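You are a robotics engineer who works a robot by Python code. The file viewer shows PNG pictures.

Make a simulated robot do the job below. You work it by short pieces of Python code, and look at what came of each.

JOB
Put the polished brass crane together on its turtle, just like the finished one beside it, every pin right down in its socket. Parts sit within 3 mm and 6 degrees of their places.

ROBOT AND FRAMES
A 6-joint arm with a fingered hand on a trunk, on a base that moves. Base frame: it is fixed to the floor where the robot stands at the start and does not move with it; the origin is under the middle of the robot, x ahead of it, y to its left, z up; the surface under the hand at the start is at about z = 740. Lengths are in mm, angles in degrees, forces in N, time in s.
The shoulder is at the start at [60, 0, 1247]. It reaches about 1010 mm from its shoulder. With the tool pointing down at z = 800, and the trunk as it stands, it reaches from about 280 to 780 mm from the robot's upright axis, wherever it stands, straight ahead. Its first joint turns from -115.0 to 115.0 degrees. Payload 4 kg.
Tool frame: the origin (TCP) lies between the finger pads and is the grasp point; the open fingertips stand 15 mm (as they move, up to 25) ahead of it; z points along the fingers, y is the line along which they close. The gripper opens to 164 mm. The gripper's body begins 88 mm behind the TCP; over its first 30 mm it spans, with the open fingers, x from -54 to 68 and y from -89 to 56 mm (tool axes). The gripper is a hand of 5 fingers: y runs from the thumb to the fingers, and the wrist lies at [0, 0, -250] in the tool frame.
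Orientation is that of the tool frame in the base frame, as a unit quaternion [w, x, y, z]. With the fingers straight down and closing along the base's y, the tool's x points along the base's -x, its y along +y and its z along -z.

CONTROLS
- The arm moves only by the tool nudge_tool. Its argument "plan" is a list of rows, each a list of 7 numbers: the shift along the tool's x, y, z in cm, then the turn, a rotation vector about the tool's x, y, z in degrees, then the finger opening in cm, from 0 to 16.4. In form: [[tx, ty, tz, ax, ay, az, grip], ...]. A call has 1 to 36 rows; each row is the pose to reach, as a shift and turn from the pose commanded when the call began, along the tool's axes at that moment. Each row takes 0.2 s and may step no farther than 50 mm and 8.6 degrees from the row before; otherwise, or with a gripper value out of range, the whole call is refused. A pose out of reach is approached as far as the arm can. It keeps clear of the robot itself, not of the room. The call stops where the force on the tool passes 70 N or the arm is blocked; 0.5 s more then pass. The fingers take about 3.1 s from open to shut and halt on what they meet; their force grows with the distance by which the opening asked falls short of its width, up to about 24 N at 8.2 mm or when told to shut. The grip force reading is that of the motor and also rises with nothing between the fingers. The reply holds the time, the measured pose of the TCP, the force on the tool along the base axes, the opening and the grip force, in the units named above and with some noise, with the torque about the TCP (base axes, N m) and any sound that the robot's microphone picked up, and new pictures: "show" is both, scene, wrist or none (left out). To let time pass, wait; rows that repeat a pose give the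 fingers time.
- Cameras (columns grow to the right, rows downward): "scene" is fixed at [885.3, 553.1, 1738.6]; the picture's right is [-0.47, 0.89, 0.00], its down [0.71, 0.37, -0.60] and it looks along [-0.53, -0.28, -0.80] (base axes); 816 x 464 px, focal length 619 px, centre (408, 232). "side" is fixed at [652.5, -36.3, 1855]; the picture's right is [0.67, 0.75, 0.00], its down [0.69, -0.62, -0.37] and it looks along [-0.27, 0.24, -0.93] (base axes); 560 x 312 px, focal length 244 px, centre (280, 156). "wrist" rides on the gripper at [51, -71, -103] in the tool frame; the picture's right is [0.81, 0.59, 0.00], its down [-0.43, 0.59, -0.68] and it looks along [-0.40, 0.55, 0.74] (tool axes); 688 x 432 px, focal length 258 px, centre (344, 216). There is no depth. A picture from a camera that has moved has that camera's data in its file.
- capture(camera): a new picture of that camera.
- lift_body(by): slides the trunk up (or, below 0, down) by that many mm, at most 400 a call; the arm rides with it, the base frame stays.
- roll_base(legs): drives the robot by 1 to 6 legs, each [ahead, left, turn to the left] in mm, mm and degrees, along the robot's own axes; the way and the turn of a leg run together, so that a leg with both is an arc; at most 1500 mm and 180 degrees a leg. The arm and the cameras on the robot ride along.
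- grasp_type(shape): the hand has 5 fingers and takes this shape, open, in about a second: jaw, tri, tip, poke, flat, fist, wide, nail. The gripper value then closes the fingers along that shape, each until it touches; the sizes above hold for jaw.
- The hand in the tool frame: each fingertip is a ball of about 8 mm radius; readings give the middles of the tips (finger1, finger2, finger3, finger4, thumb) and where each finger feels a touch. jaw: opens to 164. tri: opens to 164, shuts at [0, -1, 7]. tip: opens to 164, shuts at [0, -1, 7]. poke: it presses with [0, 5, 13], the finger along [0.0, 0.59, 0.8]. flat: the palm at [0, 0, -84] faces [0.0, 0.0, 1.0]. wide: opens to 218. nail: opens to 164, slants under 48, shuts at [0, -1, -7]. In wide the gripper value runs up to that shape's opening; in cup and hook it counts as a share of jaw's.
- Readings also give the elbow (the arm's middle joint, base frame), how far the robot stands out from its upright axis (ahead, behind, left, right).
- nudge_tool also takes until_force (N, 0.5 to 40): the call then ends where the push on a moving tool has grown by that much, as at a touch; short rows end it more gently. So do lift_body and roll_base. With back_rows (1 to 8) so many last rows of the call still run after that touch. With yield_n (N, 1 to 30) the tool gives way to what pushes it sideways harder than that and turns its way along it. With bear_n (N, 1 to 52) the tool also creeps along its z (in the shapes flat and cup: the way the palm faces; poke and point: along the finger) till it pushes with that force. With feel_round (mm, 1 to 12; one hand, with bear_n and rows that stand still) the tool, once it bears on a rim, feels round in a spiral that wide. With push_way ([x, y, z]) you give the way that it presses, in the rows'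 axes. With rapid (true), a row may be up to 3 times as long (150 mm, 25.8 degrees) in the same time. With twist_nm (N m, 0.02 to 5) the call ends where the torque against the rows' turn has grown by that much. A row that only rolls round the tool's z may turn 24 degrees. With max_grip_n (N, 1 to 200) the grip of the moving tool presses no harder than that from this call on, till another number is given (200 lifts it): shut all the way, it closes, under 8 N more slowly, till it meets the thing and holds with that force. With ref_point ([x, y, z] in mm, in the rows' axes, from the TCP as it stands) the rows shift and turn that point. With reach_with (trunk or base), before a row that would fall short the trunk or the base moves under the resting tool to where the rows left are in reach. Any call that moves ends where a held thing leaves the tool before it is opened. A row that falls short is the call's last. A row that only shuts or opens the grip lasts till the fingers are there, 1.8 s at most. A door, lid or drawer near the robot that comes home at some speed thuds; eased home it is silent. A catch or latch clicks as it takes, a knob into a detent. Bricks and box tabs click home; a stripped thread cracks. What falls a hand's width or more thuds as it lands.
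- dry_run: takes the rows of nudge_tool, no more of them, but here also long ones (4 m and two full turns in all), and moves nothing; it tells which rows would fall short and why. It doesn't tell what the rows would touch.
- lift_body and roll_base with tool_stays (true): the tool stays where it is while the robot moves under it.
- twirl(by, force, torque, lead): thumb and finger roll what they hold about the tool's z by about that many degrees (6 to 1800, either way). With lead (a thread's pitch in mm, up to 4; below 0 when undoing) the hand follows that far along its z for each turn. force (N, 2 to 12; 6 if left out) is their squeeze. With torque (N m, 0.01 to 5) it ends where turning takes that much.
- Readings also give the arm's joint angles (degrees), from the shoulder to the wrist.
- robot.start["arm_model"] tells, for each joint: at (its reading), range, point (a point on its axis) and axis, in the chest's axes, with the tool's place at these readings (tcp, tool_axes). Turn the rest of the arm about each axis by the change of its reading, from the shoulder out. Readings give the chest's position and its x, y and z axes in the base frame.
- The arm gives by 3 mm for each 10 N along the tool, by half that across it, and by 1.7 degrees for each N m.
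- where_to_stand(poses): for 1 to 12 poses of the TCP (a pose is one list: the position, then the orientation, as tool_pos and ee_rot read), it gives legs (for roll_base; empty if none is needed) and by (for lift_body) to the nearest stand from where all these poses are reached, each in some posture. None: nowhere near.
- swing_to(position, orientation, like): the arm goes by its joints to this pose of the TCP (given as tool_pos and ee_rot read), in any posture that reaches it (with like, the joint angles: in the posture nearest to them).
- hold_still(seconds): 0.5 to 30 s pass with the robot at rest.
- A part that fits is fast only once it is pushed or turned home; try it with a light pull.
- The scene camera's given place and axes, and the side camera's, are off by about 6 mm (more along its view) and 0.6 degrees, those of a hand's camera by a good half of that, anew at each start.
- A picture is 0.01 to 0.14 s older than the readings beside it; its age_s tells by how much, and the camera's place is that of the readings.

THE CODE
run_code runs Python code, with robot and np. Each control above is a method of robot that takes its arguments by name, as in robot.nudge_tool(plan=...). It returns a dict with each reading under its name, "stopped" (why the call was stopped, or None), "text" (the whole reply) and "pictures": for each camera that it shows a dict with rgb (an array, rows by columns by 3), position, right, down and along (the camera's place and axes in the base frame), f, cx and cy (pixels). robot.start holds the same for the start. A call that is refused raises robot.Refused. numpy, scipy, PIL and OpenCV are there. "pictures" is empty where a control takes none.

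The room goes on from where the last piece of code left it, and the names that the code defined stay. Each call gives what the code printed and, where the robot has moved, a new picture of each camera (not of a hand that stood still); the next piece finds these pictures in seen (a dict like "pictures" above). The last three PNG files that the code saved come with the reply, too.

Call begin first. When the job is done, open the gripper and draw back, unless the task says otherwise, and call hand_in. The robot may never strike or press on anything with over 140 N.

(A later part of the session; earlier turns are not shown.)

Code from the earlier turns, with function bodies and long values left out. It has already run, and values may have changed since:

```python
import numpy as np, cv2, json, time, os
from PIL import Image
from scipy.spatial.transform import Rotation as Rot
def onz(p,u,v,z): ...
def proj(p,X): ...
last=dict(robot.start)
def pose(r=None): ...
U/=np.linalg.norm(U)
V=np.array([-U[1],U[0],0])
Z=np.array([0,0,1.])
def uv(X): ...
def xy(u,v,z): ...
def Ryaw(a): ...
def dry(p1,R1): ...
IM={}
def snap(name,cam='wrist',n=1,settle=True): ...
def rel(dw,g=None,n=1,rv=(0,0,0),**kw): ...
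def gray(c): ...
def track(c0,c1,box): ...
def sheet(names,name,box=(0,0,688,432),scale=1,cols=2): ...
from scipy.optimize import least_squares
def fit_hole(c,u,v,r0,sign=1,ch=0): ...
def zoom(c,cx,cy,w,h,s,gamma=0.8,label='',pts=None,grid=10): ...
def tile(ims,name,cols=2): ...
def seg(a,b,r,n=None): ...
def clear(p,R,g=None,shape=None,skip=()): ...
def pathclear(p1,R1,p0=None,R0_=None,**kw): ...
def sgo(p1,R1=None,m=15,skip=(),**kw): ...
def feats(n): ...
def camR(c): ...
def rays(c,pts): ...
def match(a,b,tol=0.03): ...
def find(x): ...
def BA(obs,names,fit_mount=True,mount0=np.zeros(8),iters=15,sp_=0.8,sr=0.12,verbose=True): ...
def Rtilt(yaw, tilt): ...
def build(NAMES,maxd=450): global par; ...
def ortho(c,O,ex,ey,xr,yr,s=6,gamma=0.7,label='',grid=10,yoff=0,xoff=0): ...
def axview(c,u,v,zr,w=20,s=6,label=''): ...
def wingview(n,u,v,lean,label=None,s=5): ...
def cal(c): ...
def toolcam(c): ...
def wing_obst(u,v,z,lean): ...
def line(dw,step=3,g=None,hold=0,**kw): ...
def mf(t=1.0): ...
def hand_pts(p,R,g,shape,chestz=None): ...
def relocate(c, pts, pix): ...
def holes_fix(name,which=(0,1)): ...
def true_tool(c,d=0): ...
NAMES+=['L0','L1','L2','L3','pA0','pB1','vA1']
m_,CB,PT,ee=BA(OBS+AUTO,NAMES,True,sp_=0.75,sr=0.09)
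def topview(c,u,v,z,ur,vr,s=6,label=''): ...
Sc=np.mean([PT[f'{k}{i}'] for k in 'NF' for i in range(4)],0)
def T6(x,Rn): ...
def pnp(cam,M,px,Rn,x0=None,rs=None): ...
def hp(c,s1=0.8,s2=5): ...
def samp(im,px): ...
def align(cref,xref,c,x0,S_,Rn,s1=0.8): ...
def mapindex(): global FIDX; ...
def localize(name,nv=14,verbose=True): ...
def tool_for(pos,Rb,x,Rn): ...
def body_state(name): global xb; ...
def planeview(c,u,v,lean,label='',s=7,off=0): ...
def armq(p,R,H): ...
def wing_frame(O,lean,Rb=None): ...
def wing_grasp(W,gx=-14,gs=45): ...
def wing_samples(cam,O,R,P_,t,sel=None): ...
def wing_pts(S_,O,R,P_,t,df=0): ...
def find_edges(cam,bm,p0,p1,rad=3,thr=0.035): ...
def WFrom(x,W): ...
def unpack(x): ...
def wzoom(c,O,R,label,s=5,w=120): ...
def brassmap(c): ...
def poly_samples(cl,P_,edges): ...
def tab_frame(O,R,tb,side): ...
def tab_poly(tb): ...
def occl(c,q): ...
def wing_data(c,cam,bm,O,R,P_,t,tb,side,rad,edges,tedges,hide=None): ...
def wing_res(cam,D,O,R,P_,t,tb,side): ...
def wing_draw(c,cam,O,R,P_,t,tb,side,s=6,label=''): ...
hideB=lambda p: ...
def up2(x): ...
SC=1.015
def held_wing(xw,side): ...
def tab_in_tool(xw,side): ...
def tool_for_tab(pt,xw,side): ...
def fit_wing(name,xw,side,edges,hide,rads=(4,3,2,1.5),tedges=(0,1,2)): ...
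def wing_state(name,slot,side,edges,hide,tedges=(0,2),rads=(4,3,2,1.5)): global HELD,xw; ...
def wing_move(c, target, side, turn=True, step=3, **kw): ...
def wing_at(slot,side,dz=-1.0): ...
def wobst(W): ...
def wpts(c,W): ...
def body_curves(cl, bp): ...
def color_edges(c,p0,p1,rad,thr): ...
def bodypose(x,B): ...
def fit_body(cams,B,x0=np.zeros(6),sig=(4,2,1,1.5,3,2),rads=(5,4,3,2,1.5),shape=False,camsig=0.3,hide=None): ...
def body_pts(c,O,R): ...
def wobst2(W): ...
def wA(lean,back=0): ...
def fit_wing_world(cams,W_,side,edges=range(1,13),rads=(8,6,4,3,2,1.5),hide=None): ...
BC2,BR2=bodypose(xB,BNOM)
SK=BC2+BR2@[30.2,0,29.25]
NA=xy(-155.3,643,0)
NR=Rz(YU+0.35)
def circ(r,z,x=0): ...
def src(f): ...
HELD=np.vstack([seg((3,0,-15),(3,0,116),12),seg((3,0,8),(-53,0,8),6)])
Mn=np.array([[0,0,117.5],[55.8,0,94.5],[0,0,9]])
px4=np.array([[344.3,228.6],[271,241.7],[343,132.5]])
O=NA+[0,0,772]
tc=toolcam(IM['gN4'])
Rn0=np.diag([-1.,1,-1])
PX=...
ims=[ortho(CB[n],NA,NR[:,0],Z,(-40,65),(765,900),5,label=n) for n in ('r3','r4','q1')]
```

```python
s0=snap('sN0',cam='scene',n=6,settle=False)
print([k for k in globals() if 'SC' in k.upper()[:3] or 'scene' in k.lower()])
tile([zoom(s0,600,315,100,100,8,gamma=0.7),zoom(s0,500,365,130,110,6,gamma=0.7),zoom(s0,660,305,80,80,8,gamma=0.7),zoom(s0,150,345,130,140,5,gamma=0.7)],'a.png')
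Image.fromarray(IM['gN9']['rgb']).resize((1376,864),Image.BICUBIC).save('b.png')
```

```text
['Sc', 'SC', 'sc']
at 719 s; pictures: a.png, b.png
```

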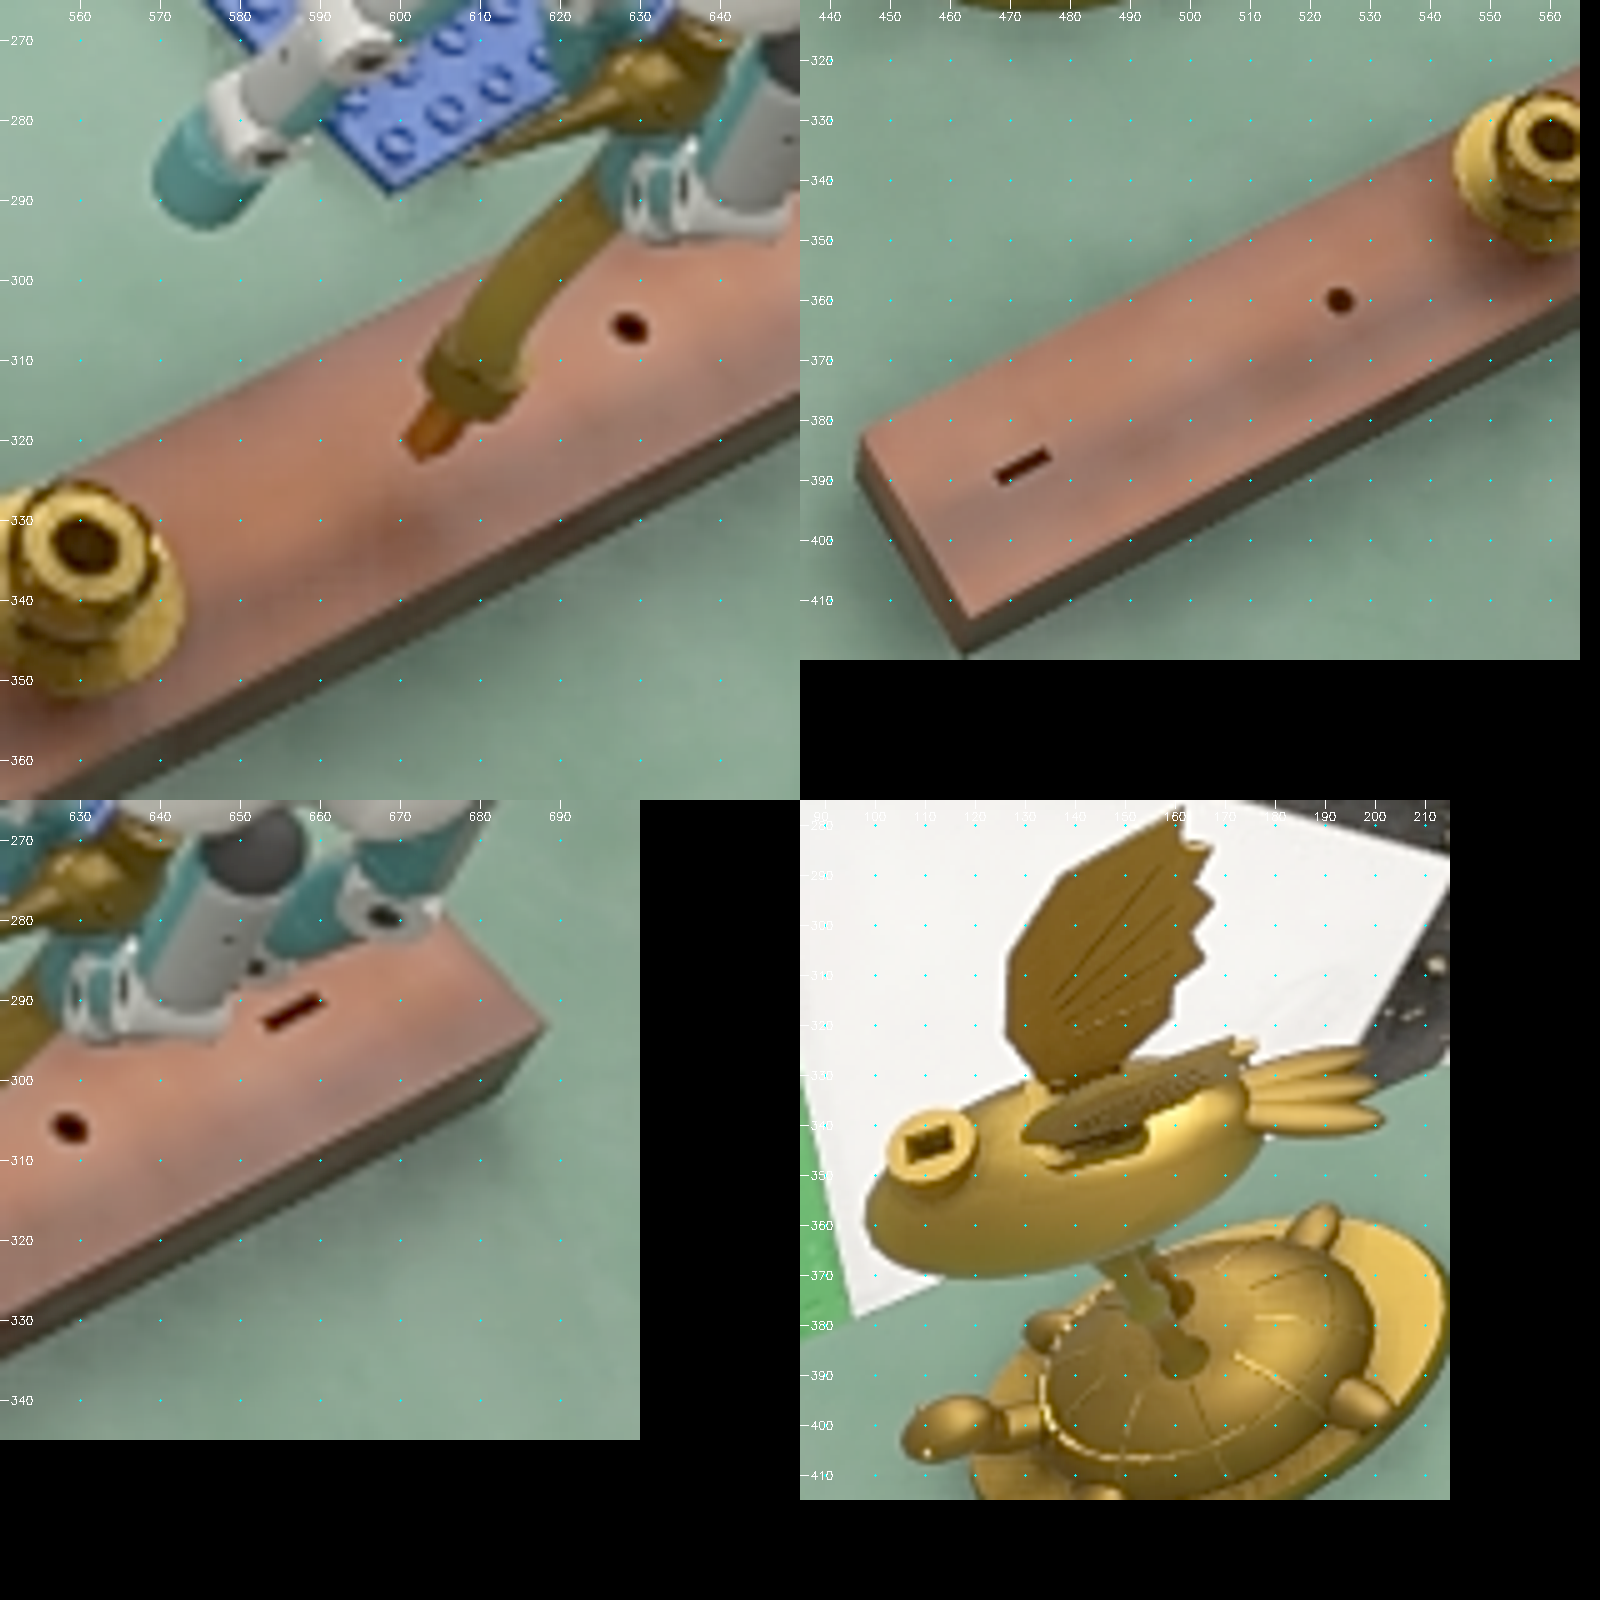

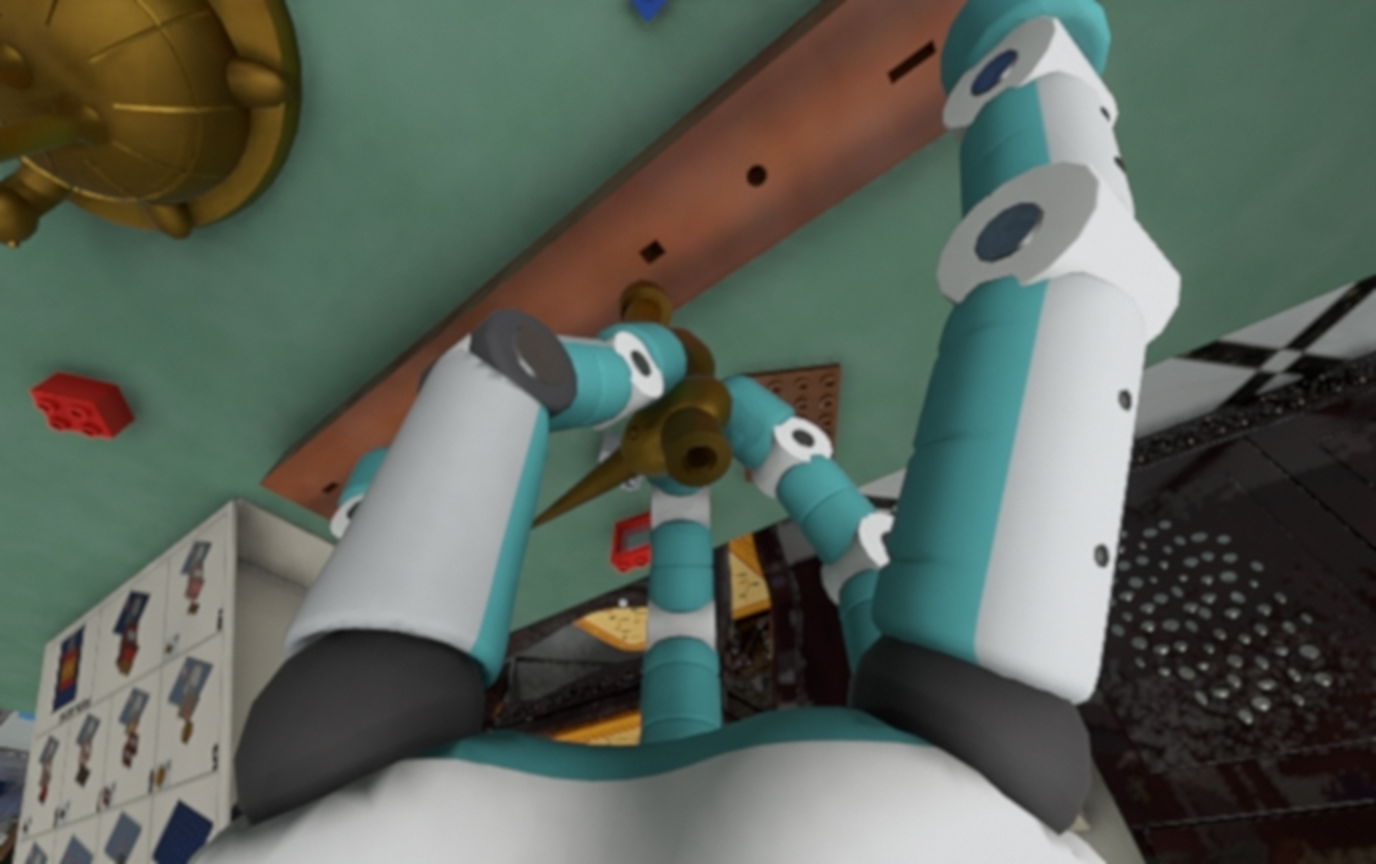

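```python
print(type(SC), SC.keys() if isinstance(SC,dict) else np.shape(SC), type(Sc))
def dark_centroid(c,u,v,r,frac=0.5):
    g=c['rgb'][...,0].astype(float); x0,y0=int(u),int(v)
    P=g[y0-r:y0+r+1,x0-r:x0+r+1]; bg=np.median(np.r_[P[0],P[-1],P[:,0],P[:,-1]])
    w=np.clip((bg-P)/(bg-P.min())-0.2,0,0.6); Y,X=np.mgrid[-r:r+1,-r:r+1]
    return np.array([x0+0.5+(w*X).sum()/w.sum(),y0+0.5+(w*Y).sum()/w.sum()]),bg-P.min()
sp={'h1':(628.7,305.9,4),'s1':(656.6,291.5,5),'h0':(524.9,360,4),'s0':(472.2,387.7,7)}
for k,(a,b,r) in sp.items():
    q,ct=dark_centroid(s0,a,b,r); print(k,q,uv(onz(s0,*q,772)))
    sp[k]=q
if isinstance(SC,dict) and 'position' in SC:
    print(SC['position'],s0['position'])
    for k,q in sp.items(): print(k,uv(onz(SC,*q,772)))
    print(proj(SC,SK))
```

```text
<class 'float'> () <class 'numpy.ndarray'>
h1 [628.8  306.07] [-198.98  644.5   772.  ]
s1 [655.73 290.33] [-263.97  641.07  772.  ]
h0 [525.14 360.3 ] [ 24.84 647.06 772.  ]
s0 [472.16 387.83] [129.5  647.97 772.  ]
at 719 s; pictures: none, as the robot has not moved
```

```python
sp['s1']=np.array([656.6,291.5])
guess={'h1':xy(-229,642.5,772),'s1':xy(-298,642.5,772),'h0':xy(0,644,772),'s0':xy(105,644,772)}
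c9=cal(IM['gN9'])
print(uv(onz(c9,378.3,87.8,772)),uv(onz(c9,456,31,772)),uv(onz(c9,326,125.7,772)))
cand=[n for n in IM if n.startswith(('g',)) and 'tp' in IM[n]]
ims=[]
for n in cand:
    c=cal(IM[n]); 
    if abs(uv(c['position'])[1]-640)>150: continue
    ims.append(ortho(c,xy(0,643,772),U,V,(-330,190),(-25,25),3,label=n,grid=20))
print(len(ims))
sel=[i for i in range(len(ims))]
tile(ims[:10],'a.png',1); tile(ims[10:20],'b.png',1)
```

```text
[-211.16  642.03  772.  ] [-276.59  641.79  772.  ] [-156.01  641.99  772.  ]
26
at 719 s; pictures: a.png, b.png
```

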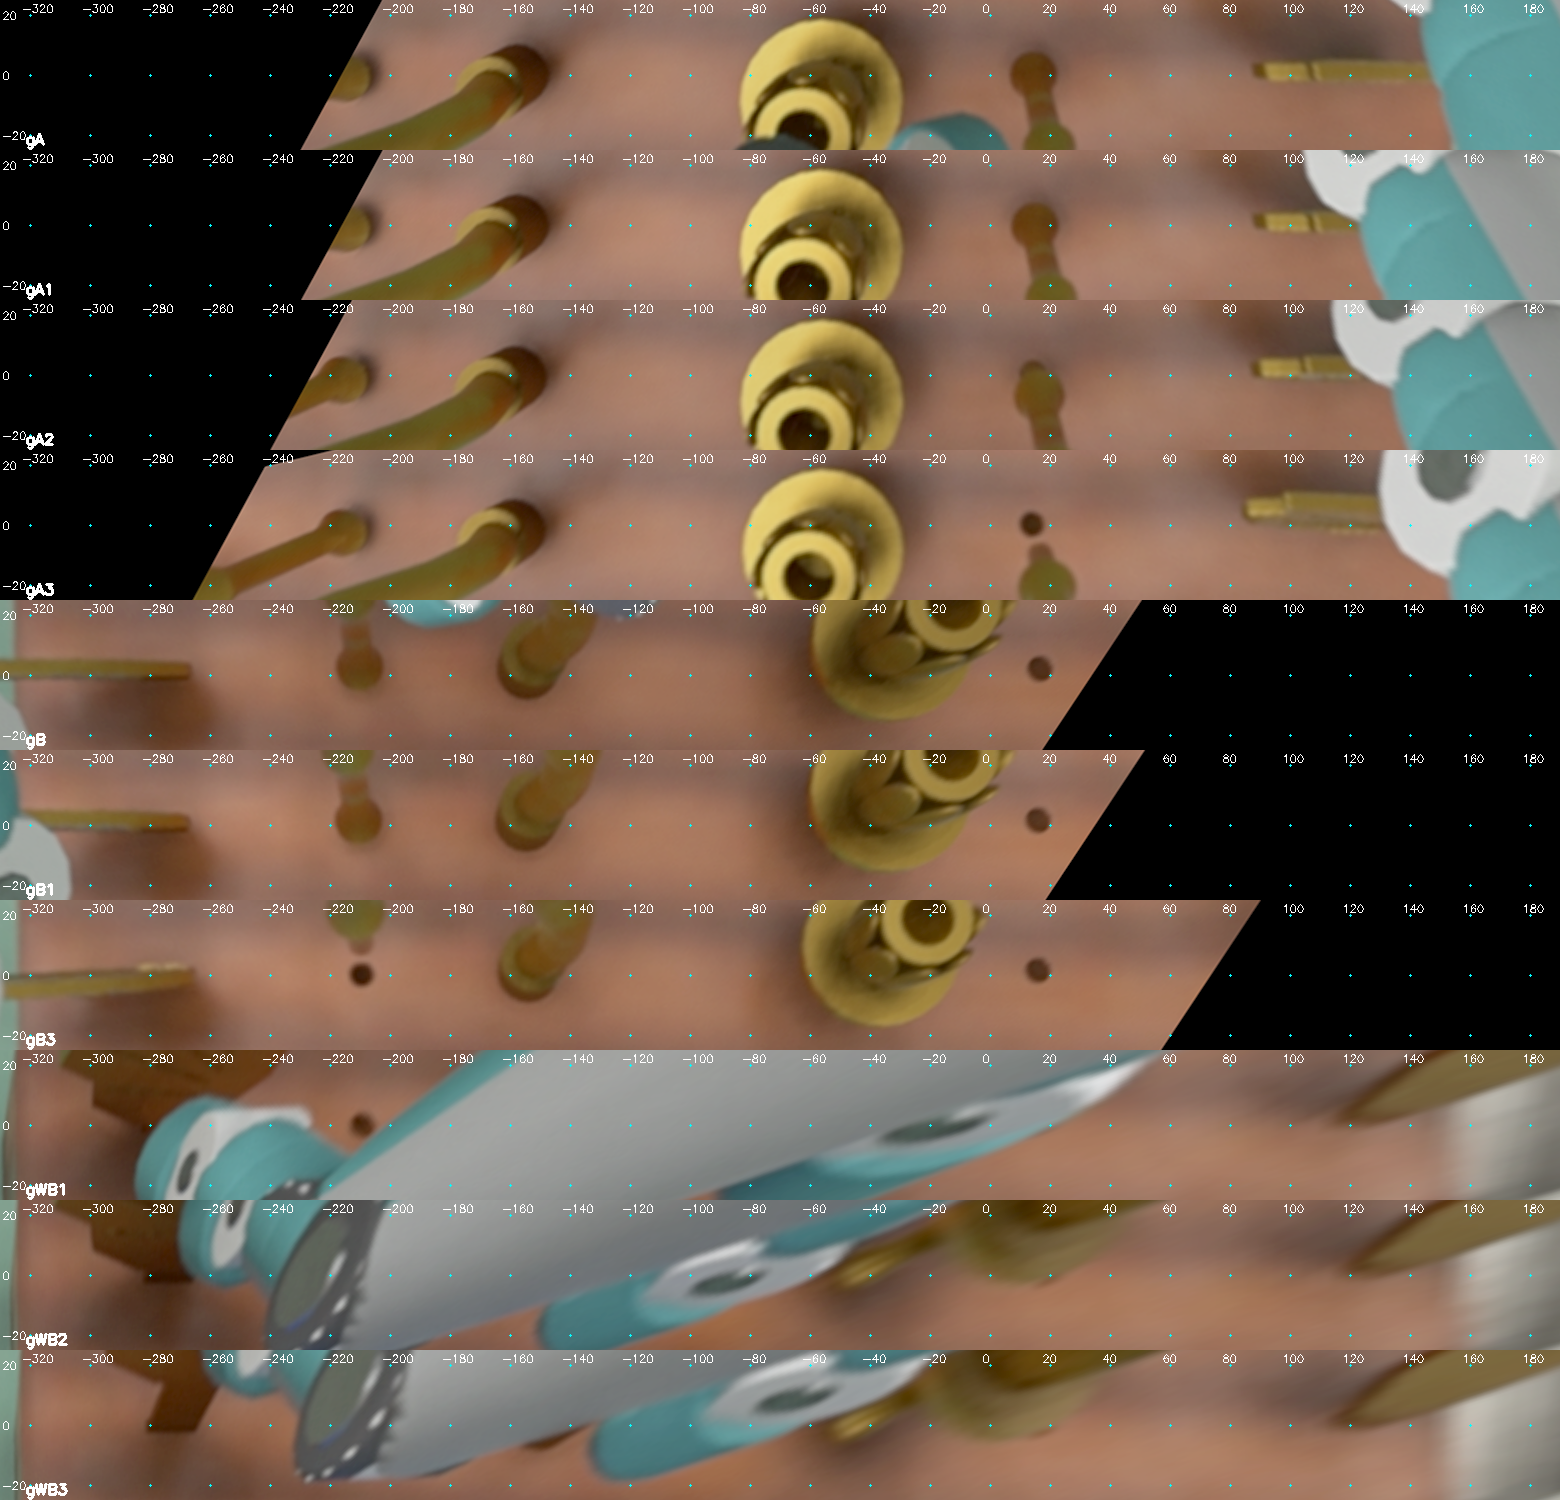

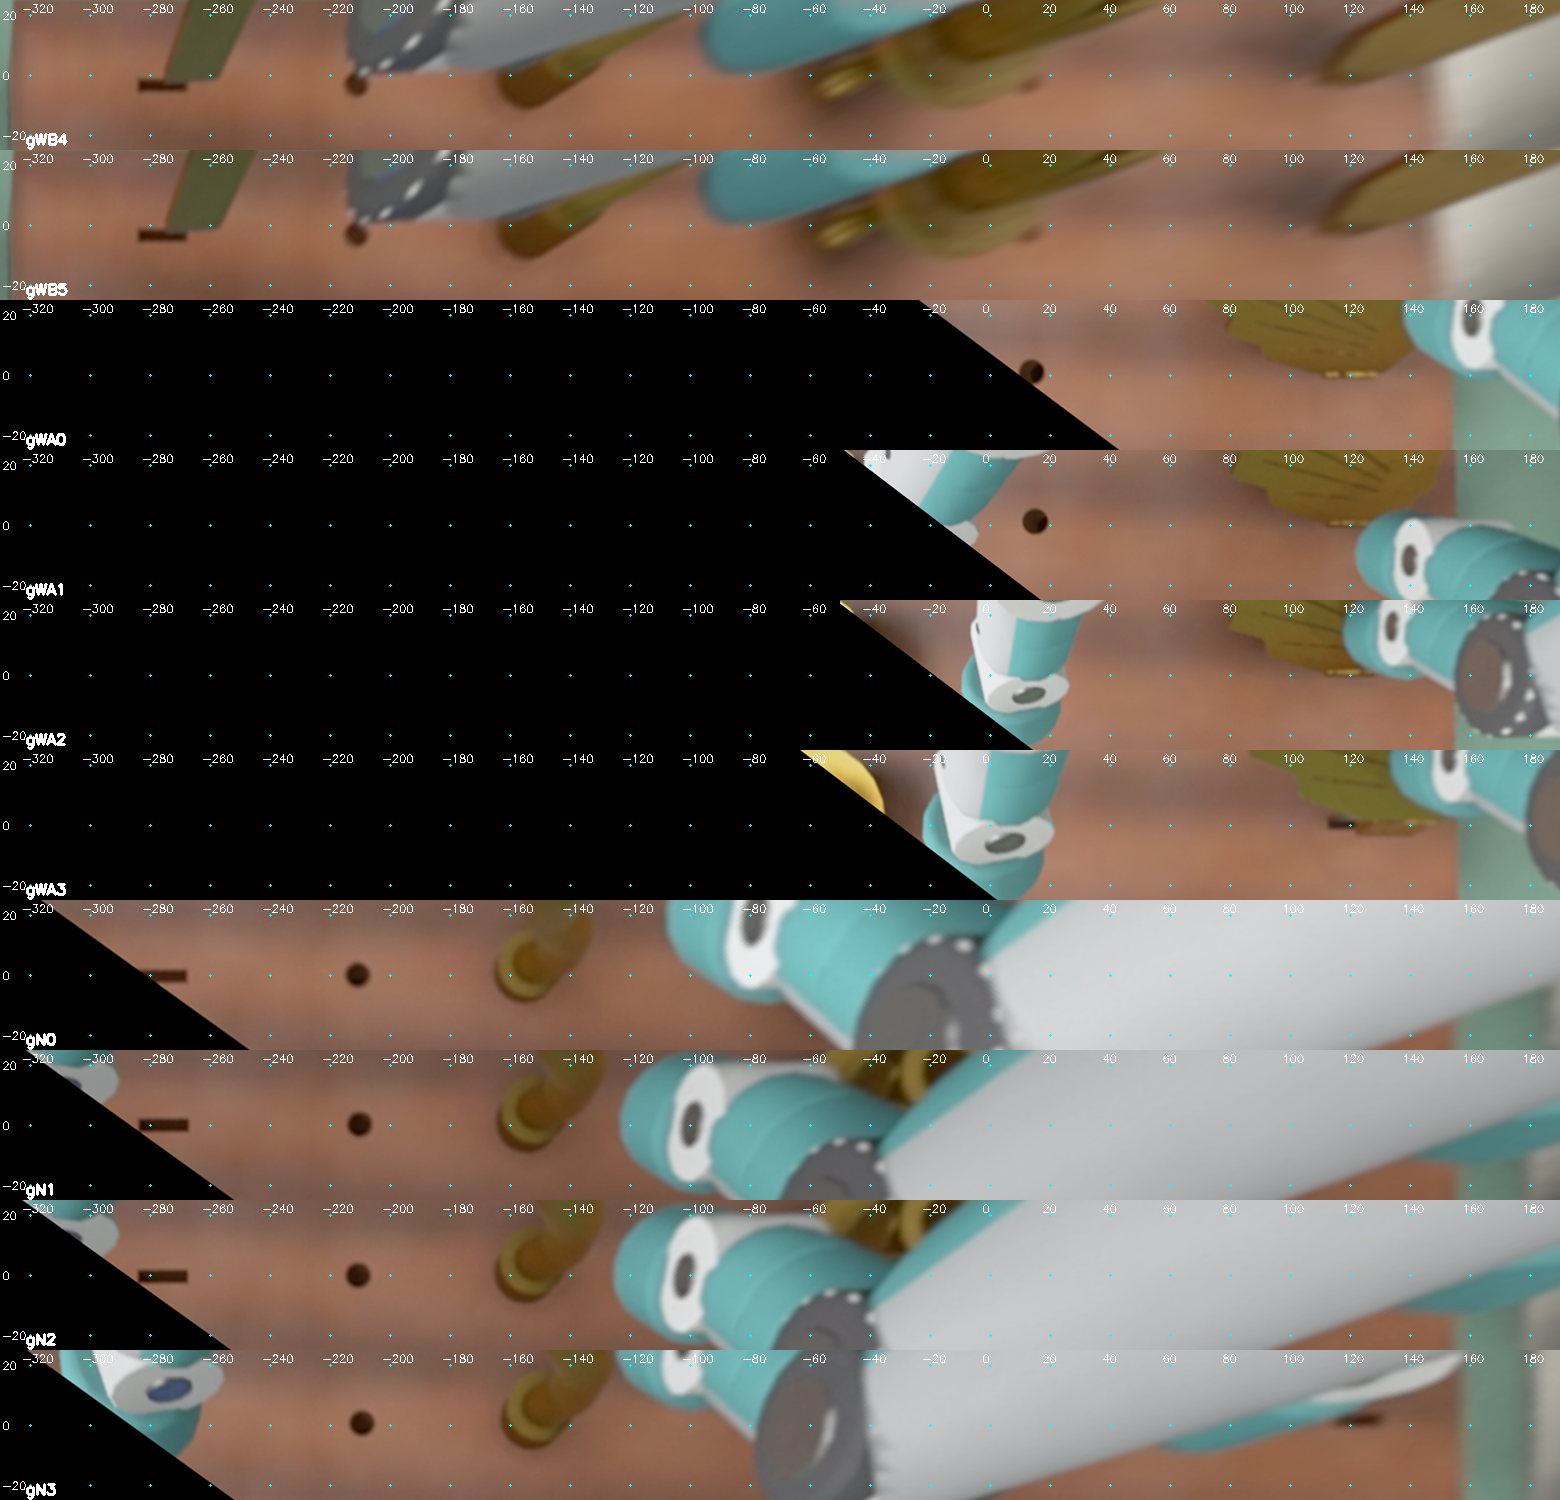

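```python
XS=np.array([xy(-210.3,643,772),xy(-275.7,642.8,772),xy(15,644.3,772),xy(120,644.3,772),SK])
PS=np.array([sp['h1'],sp['s1'],sp['h0'],sp['s0'],[110.7,343.9]])
def mkcam(c,x):
    R=Rot.from_rotvec(x[3:6],degrees=True).as_matrix()@camR(c); cc=dict(c); cc.update(position=np.array(c['position'])+x[:3],right=R[:,0],down=R[:,1],along=R[:,2]); return cc
s=least_squares(lambda x: np.r_[((proj(mkcam(s0,x),XS)-PS)/0.25).ravel(),x[:3]/7,x[3:]/0.6],np.zeros(6)); xS=s.x
print(xS,proj(mkcam(s0,xS),XS)-PS)
def scal(c): return mkcam(c,xS)
S0=scal(s0)
PEGL=16
def neck_pts(L=None):
    L=L or PEGL
    zz=np.linspace(9,95,30); cx_=6.5*np.sin(2*np.pi*(zz-9)/90)
    pg=np.array([[a*4.6,b*3,-L] for a,b in((1,1),(1,-1),(-1,-1),(-1,1))])
    return np.vstack([circ(7.5,117.5),circ(10,9),circ(10,0),[[55.8,0,94.5]],pg,[[0,0,-L]]])
def fit_neck(w,S,pw,ps,x0=None,L0=None,v=True):
    # w: world-calibrated wrist cam, S: scene cam; pw/ps: dict name->px
    def M(L): return dict(top=[0,0,117.5],beak=[55.8,0,94.5],ctop=[0,0,9],cmid=[0,0,4.5],tip=[0,0,-L])
    pt,Rt=true_tool(w)
    def ps_(x):
        t,Rr=T6(x[:6],Rn0); return pt+Rt@t,Rt@Rr
    def f(x):
        t,Rr=ps_(x); m=M(x[6]); r=[]
        for k,q in pw.items(): r+=list((proj(w,t+Rr@m[k])-q)/0.4)
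        for k,q in ps.items(): r+=list((proj(S,t+Rr@m[k])+x[7:9]-q)/0.3)
        return np.r_[r,(x[6]-PEGL)/(L0 or 5),x[7:9]/0.4]
    s=least_squares(f,np.r_[-22,4,88,-3,-15,-1,PEGL,0,0] if x0 is None else x0)
    if v: print('x',s.x,'res',np.round(s.fun,1),'sd',np.sqrt(np.diag(np.linalg.inv(s.jac.T@s.jac))))
    return s.x,ps_(s.x)
xN,(tN,RN)=fit_neck(c9,S0,dict(top=(349.6,228.2),beak=(265.3,265.3),ctop=(323,155.3)),dict(tip=(602.7,320.5),cmid=(609.3,312.4),beak=(608,285.8)))
W=tN+neck_pts(xN[6])@RN.T
tile([zoom(c9,323,155,44,44,16,gamma=0.6,pts=proj(c9,W)),zoom(c9,350,228,44,44,16,gamma=0.6,pts=proj(c9,W)),zoom(S0,612,304,44,44,16,pts=proj(S0,W)),zoom(S0,612,304,44,44,16)],'a.png')
```

```text
[-3.34  2.73  3.97 -0.16  0.19 -0.4 ] [[-0.09  0.  ]
 [ 0.06  0.02]
 [-0.01  0.09]
 [ 0.08 -0.11]
 [-0.03 -0.  ]]
x [-24.01   4.87  89.71  -3.22 -15.38  -0.88  19.14  -0.26   0.89] res [-0.8  1.   1.3 -1.7 -0.6  0.9  1.3  0.7 -1.9 -1.   1.1 -1.4  0.6 -0.6  2.2] sd [0.4  0.34 0.41 0.19 0.17 0.33 0.86 0.22 0.29]
at 719 s; pictures: a.png
```

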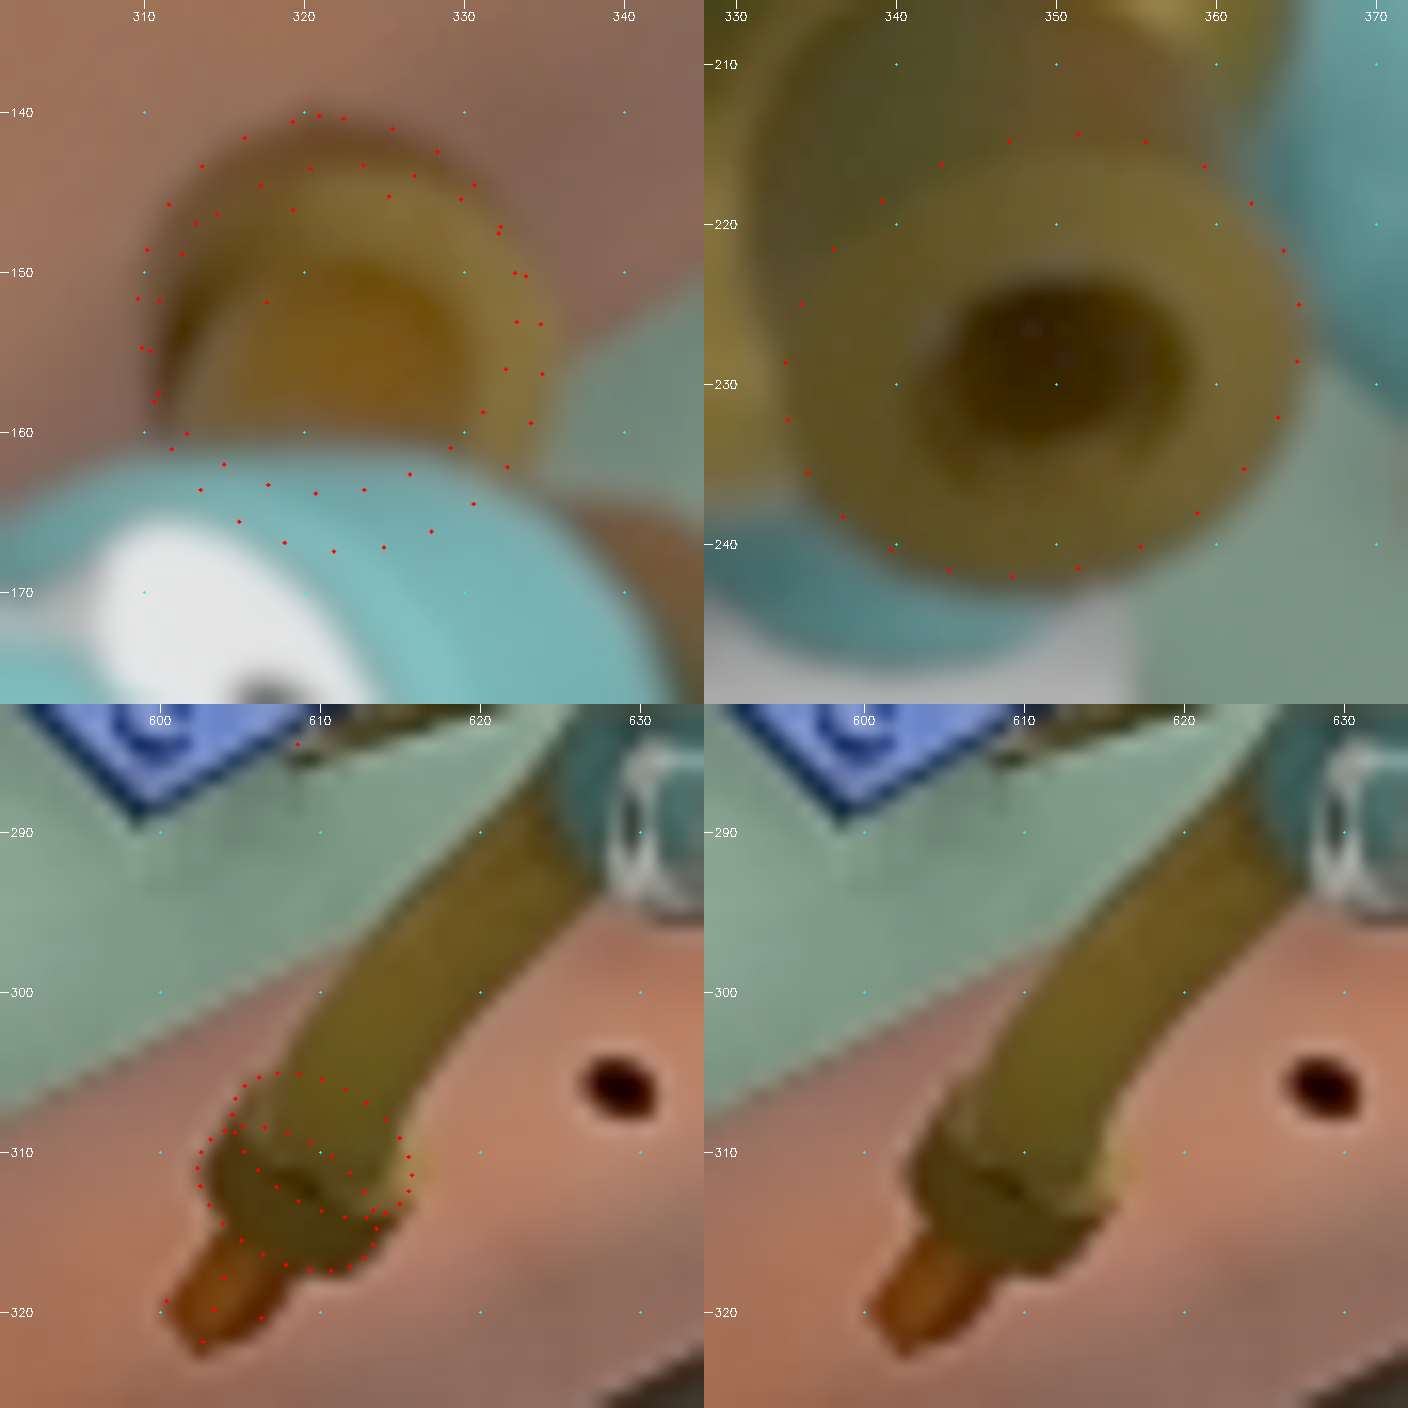

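```python
PEGL=19.5
def set_held(x):
    global HELD
    t,Rr=T6(x[:6],Rn0)
    HELD=np.vstack([seg(t+Rr@[0,0,-14],t+Rr@[0,0,0],6),seg(t+Rr@[0,0,5],t+Rr@[0,0,115],13),seg(t+Rr@[10,0,98],t+Rr@[56,0,94.5],4)])
set_held(xN)
def tool_for(x,tw,Rw):
    t,Rr=T6(x[:6],Rn0); R=Rw@Rr.T; return tw-R@t,R
p1,R1=tool_for(xN,xy(-155,643,812),NR)
print(uv(p1),pathclear(p1,R1)); print(dry(p1,R1))
sgo(p1,R1,m=8,step=6,astep=1.2)
for i in range(2):
    snap(f'gN{10+i}',n=2); r=last; print(r['t'],r['finger_gap'],r['grasp_force'],r['fingertips'][1:3],r['fingertips'][4],r.get('touch'))
    if i<1: print(mf(5.0))
s1=snap('sN1',cam='scene',n=4,settle=False)
tile([zoom(n,325,195,160,180,4) for n in ('gN9','gN10','gN11')]+[zoom(s1,615,295,90,90,7)],'a.png')
```

```text
[-154.37  643.48  904.99] {'ref': 87, 'card': 277, 'cup': 63, 'rack': 14, 'leg0': 633, 'turtle': 600, 'leg1': 627, 'body': 545, 'wN': 578, 'wF': 559, 'table': 45}
every row is in reach
fingertips at the last pose, as now bent (base frame): [[153.0, 642.0, 925.0], [239.0, 629.0, 902.0], [250.0, 620.0, 898.0], [292.0, 542.0, 878.0], [232.0, 606.0, 901.0]]
at uv [-154.83  642.33  905.8 ] err [-1.04 -0.68  0.81] ang 0.31 F [-0.4, 0.9, -2.2] gap 15.3 J [-67.6, 76.4, 0.0, 65.3, 24.3, 40.6, -6.0]
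723.3 14.8 15.9 [[8.2, 11.8, 4.4], [-6.9, 10.2, 5.2]] [-0.6, -12.4, 4.9] [None, [5.4, 6.0, 5.3], [-5.2, 7.4, 1.8], None, [-0.4, -6.8, 3.8]]
[-0.14 -0.07 -1.87]
728.8 14.9 16.0 [[8.2, 11.8, 4.4], [-6.9, 10.2, 5.2]] [-0.6, -12.4, 4.9] [None, [4.5, 6.4, 4.9], [-5.2, 7.5, 2.0], None, [0.2, -6.8, 4.0]]
at 729 s; pictures: scene, wrist, side, a.png
```

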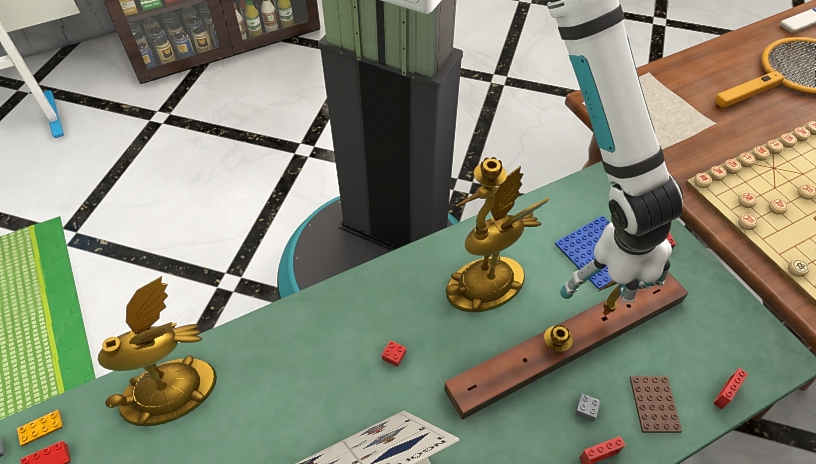

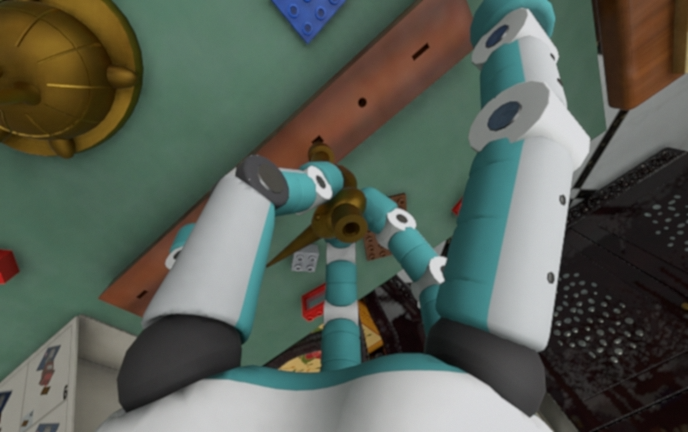

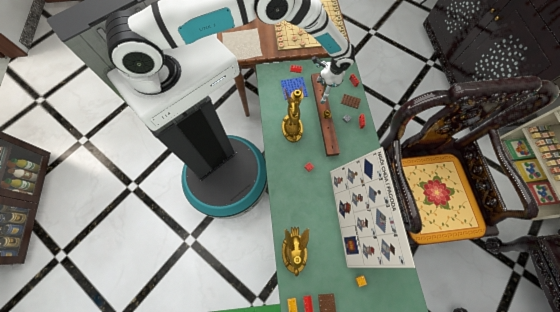

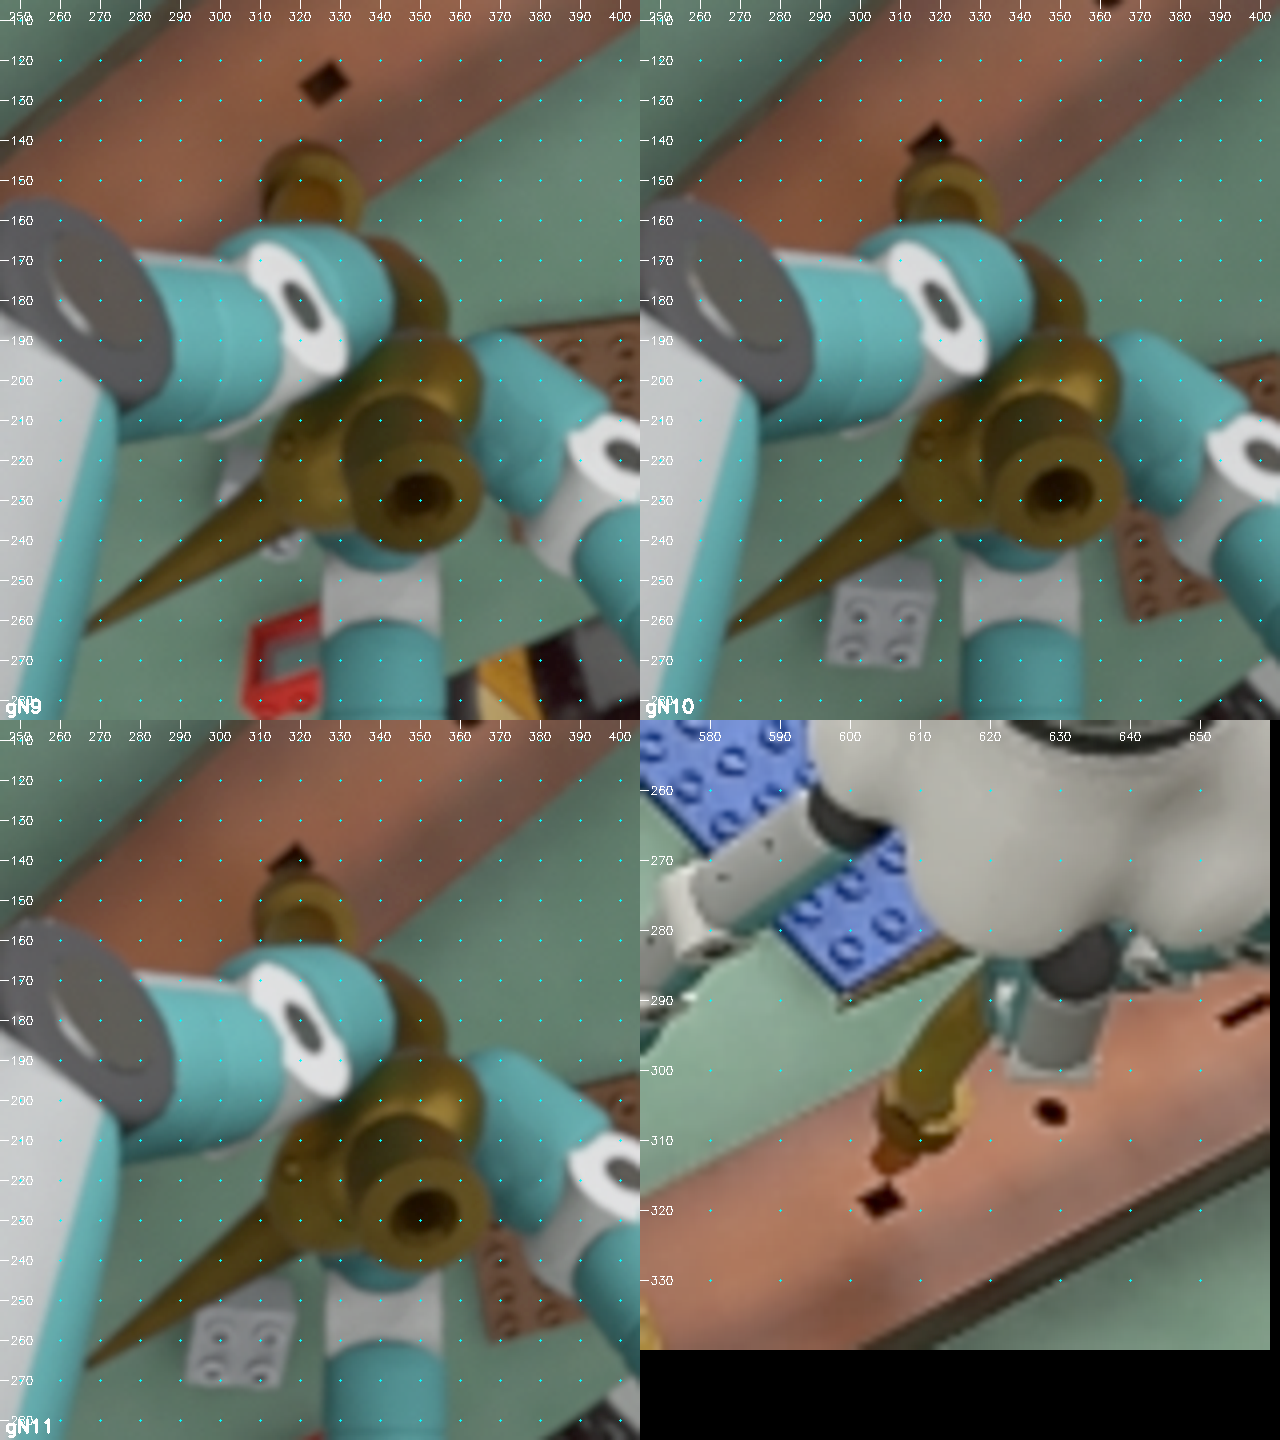

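```python
xN[4]-=1.0; xN[0]-=1.3; set_held(xN)
pS,RS=tool_for(xN,SK,BR2); print(uv(pS),clear(pS,RS),dry(pS,RS))
pU,RU=tool_for(xN,SK+BR2[:,2]*45,BR2); print(uv(pU),clear(pU,RU),dry(pU,RU))
p,R=pose()
way=[(xy(-155,645,1150),R),(xy(60,660,1150),R),(xy(260,580,1150),R),(xy(480,480,1160),RS),(xy(590,405,1150),RS),(pU,RU)]
p0,R0_=p,R
for q,Rq in way:
    c=pathclear(q,Rq,p0,R0_); print(uv(q),min(c,key=c.get),min(c.values()),dry(q,Rq)); p0,R0_=q,Rq
```

```text
[ 587.77  398.54 1027.47] {'ref': 409, 'card': 265, 'cup': 617, 'rack': 494, 'leg0': 29, 'turtle': 129, 'leg1': 30, 'body': -17, 'wN': 18, 'wF': 18, 'table': 174} every row is in reach
fingertips at the last pose, as now bent (base frame): [[623.0, 24.0, 1040.0], [708.0, 3.0, 1021.0], [719.0, -8.0, 1018.0], [754.0, -90.0, 1003.0], [699.0, -20.0, 1020.0]]
[ 584.28  398.84 1072.33] {'ref': 412, 'card': 287, 'cup': 634, 'rack': 519, 'leg0': 68, 'turtle': 173, 'leg1': 68, 'body': 25, 'wN': 28, 'wF': 28, 'table': 219} every row is in reach
fingertips at the last pose, as now bent (base frame): [[620.0, 26.0, 1085.0], [706.0, 5.0, 1066.0], [716.0, -6.0, 1062.0], [751.0, -88.0, 1048.0], [697.0, -18.0, 1065.0]]
[-155.  645. 1150.] rack 20 every row is in reach
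fingertips at the last pose, as now bent (base frame): [[155.0, 645.0, 1170.0], [241.0, 631.0, 1146.0], [252.0, 622.0, 1142.0], [294.0, 544.0, 1123.0], [234.0, 608.0, 1145.0]]
[  60.  660. 1150.] ref 120 every row is in reach
fingertips at the last pose, as now bent (base frame): [[340.0, 533.0, 1169.0], [426.0, 520.0, 1145.0], [437.0, 511.0, 1141.0], [479.0, 432.0, 1122.0], [419.0, 497.0, 1144.0]]
[ 260.  580. 1150.] ref 139 every row is in reach
fingertips at the last pose, as now bent (base frame): [[457.0, 353.0, 1168.0], [543.0, 340.0, 1145.0], [555.0, 330.0, 1141.0], [596.0, 252.0, 1121.0], [537.0, 316.0, 1144.0]]
[ 480.  480. 1160.] wF 59 every row is in reach
fingertips at the last pose, as now bent (base frame): [[582.0, 153.0, 1173.0], [667.0, 131.0, 1153.0], [678.0, 121.0, 1150.0], [713.0, 38.0, 1136.0], [658.0, 109.0, 1153.0]]
[ 590.  405. 1150.] wF 51 every row is in reach
fingertips at the last pose, as now bent (base frame): [[629.0, 28.0, 1162.0], [714.0, 6.0, 1143.0], [725.0, -4.0, 1140.0], [760.0, -86.0, 1125.0], [705.0, -16.0, 1143.0]]
[ 584.28  398.84 1072.33] body 25 every row is in reach
fingertips at the last pose, as now bent (base frame): [[620.0, 26.0, 1085.0], [706.0, 5.0, 1066.0], [716.0, -6.0, 1062.0], [751.0, -88.0, 1048.0], [697.0, -18.0, 1065.0]]
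at 729 s; pictures: scene, wrist, side
```

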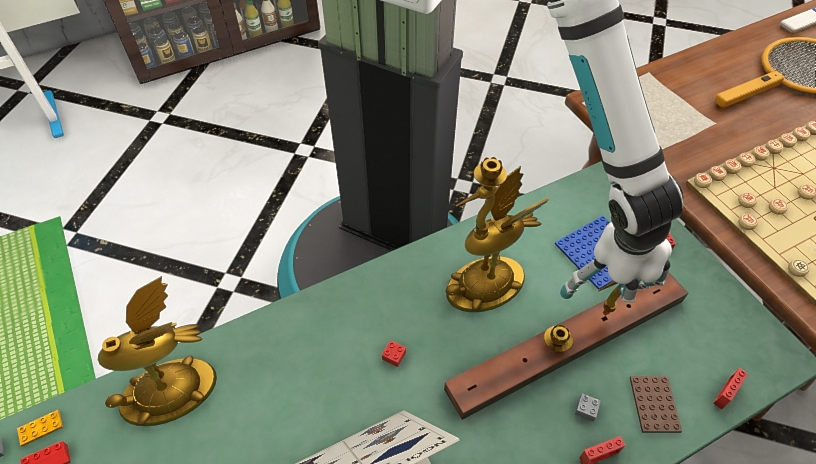

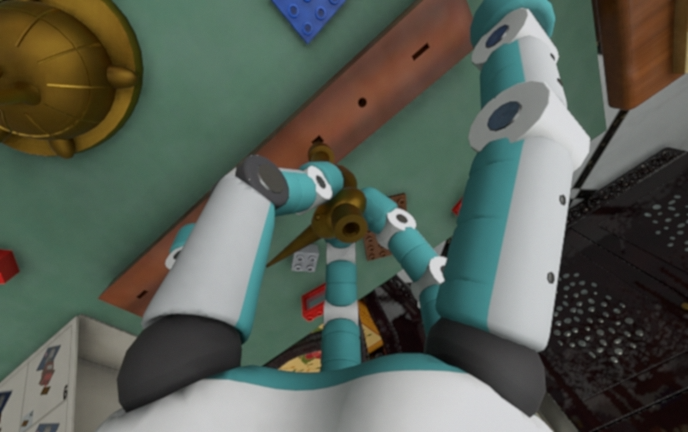

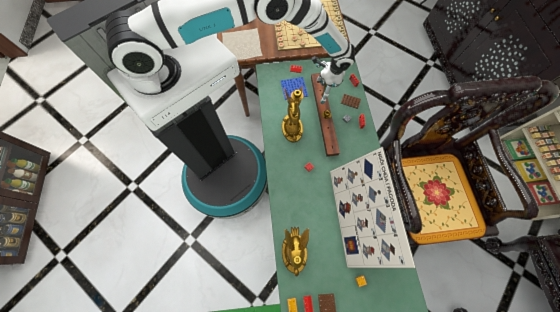

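```python
for q,Rq in way[:5]:
    r=sgo(q,Rq,m=12,step=16,astep=2)
    print(r['finger_gap'],r.get('touch'))
    if r['stopped']: break
snap('pN0',n=2); s2=snap('sN2',cam='scene',n=4,settle=False)
tile([zoom('pN0',325,185,160,200,4),zoom(s2,100,300,160,200,4)],'a.png')
```

```text
at uv [-152.93  645.36 1150.  ] err [ 1.91 -0.89  0.  ] ang 0.52 F [0.8, -0.7, -2.2] gap 14.7 J [-67.3, 48.3, 0.0, 78.4, 19.5, 55.0, 1.2]
14.7 [None, [5.1, 7.1, 5.2], [-4.0, 7.6, 3.3], None, [-0.2, -6.7, 3.1]]
at uv [  58.25  659.17 1149.3 ] err [-1.91  0.31 -0.7 ] ang 0.49 F [0.6, 0.5, -1.9] gap 14.7 J [-48.5, 48.4, 0.0, 78.0, 16.6, 59.3, -15.4]
14.7 [None, [5.4, 6.8, 4.8], [-5.1, 6.9, 3.1], None, [0.0, -7.1, 3.4]]
at uv [ 259.84  579.58 1149.3 ] err [-0.37 -0.25 -0.7 ] ang 0.49 F [-0.2, -0.1, -2.3] gap 14.8 J [-28.6, 46.1, 0.0, 82.4, 14.0, 62.3, -33.7]
14.8 [None, [4.7, 5.6, 5.1], [-4.7, 7.1, 3.2], None, [0.0, -7.2, 3.5]]
at uv [ 480.79  479.74 1162.1 ] err [ 0.5  -0.66  2.1 ] ang 0.25 F [-1.4, 0.0, -1.5] gap 14.7 J [-8.4, 50.8, 0.0, 71.3, 7.0, 68.2, -44.4]
14.7 [None, [5.4, 6.8, 5.5], [-4.3, 7.2, 3.1], None, [-0.2, -7.0, 4.2]]
at uv [ 589.71  405.75 1147.9 ] err [ 0.19  0.78 -2.1 ] ang 0.41 F [-1.3, -0.2, -2.0] gap 14.7 J [2.3, 59.0, 0.0, 58.1, 5.0, 73.8, -53.8]
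14.7 [None, [5.9, 5.8, 5.3], [-4.2, 6.2, 3.1], None, [-0.2, -6.7, 4.1]]
at 748 s; pictures: scene, wrist, side, a.png
```

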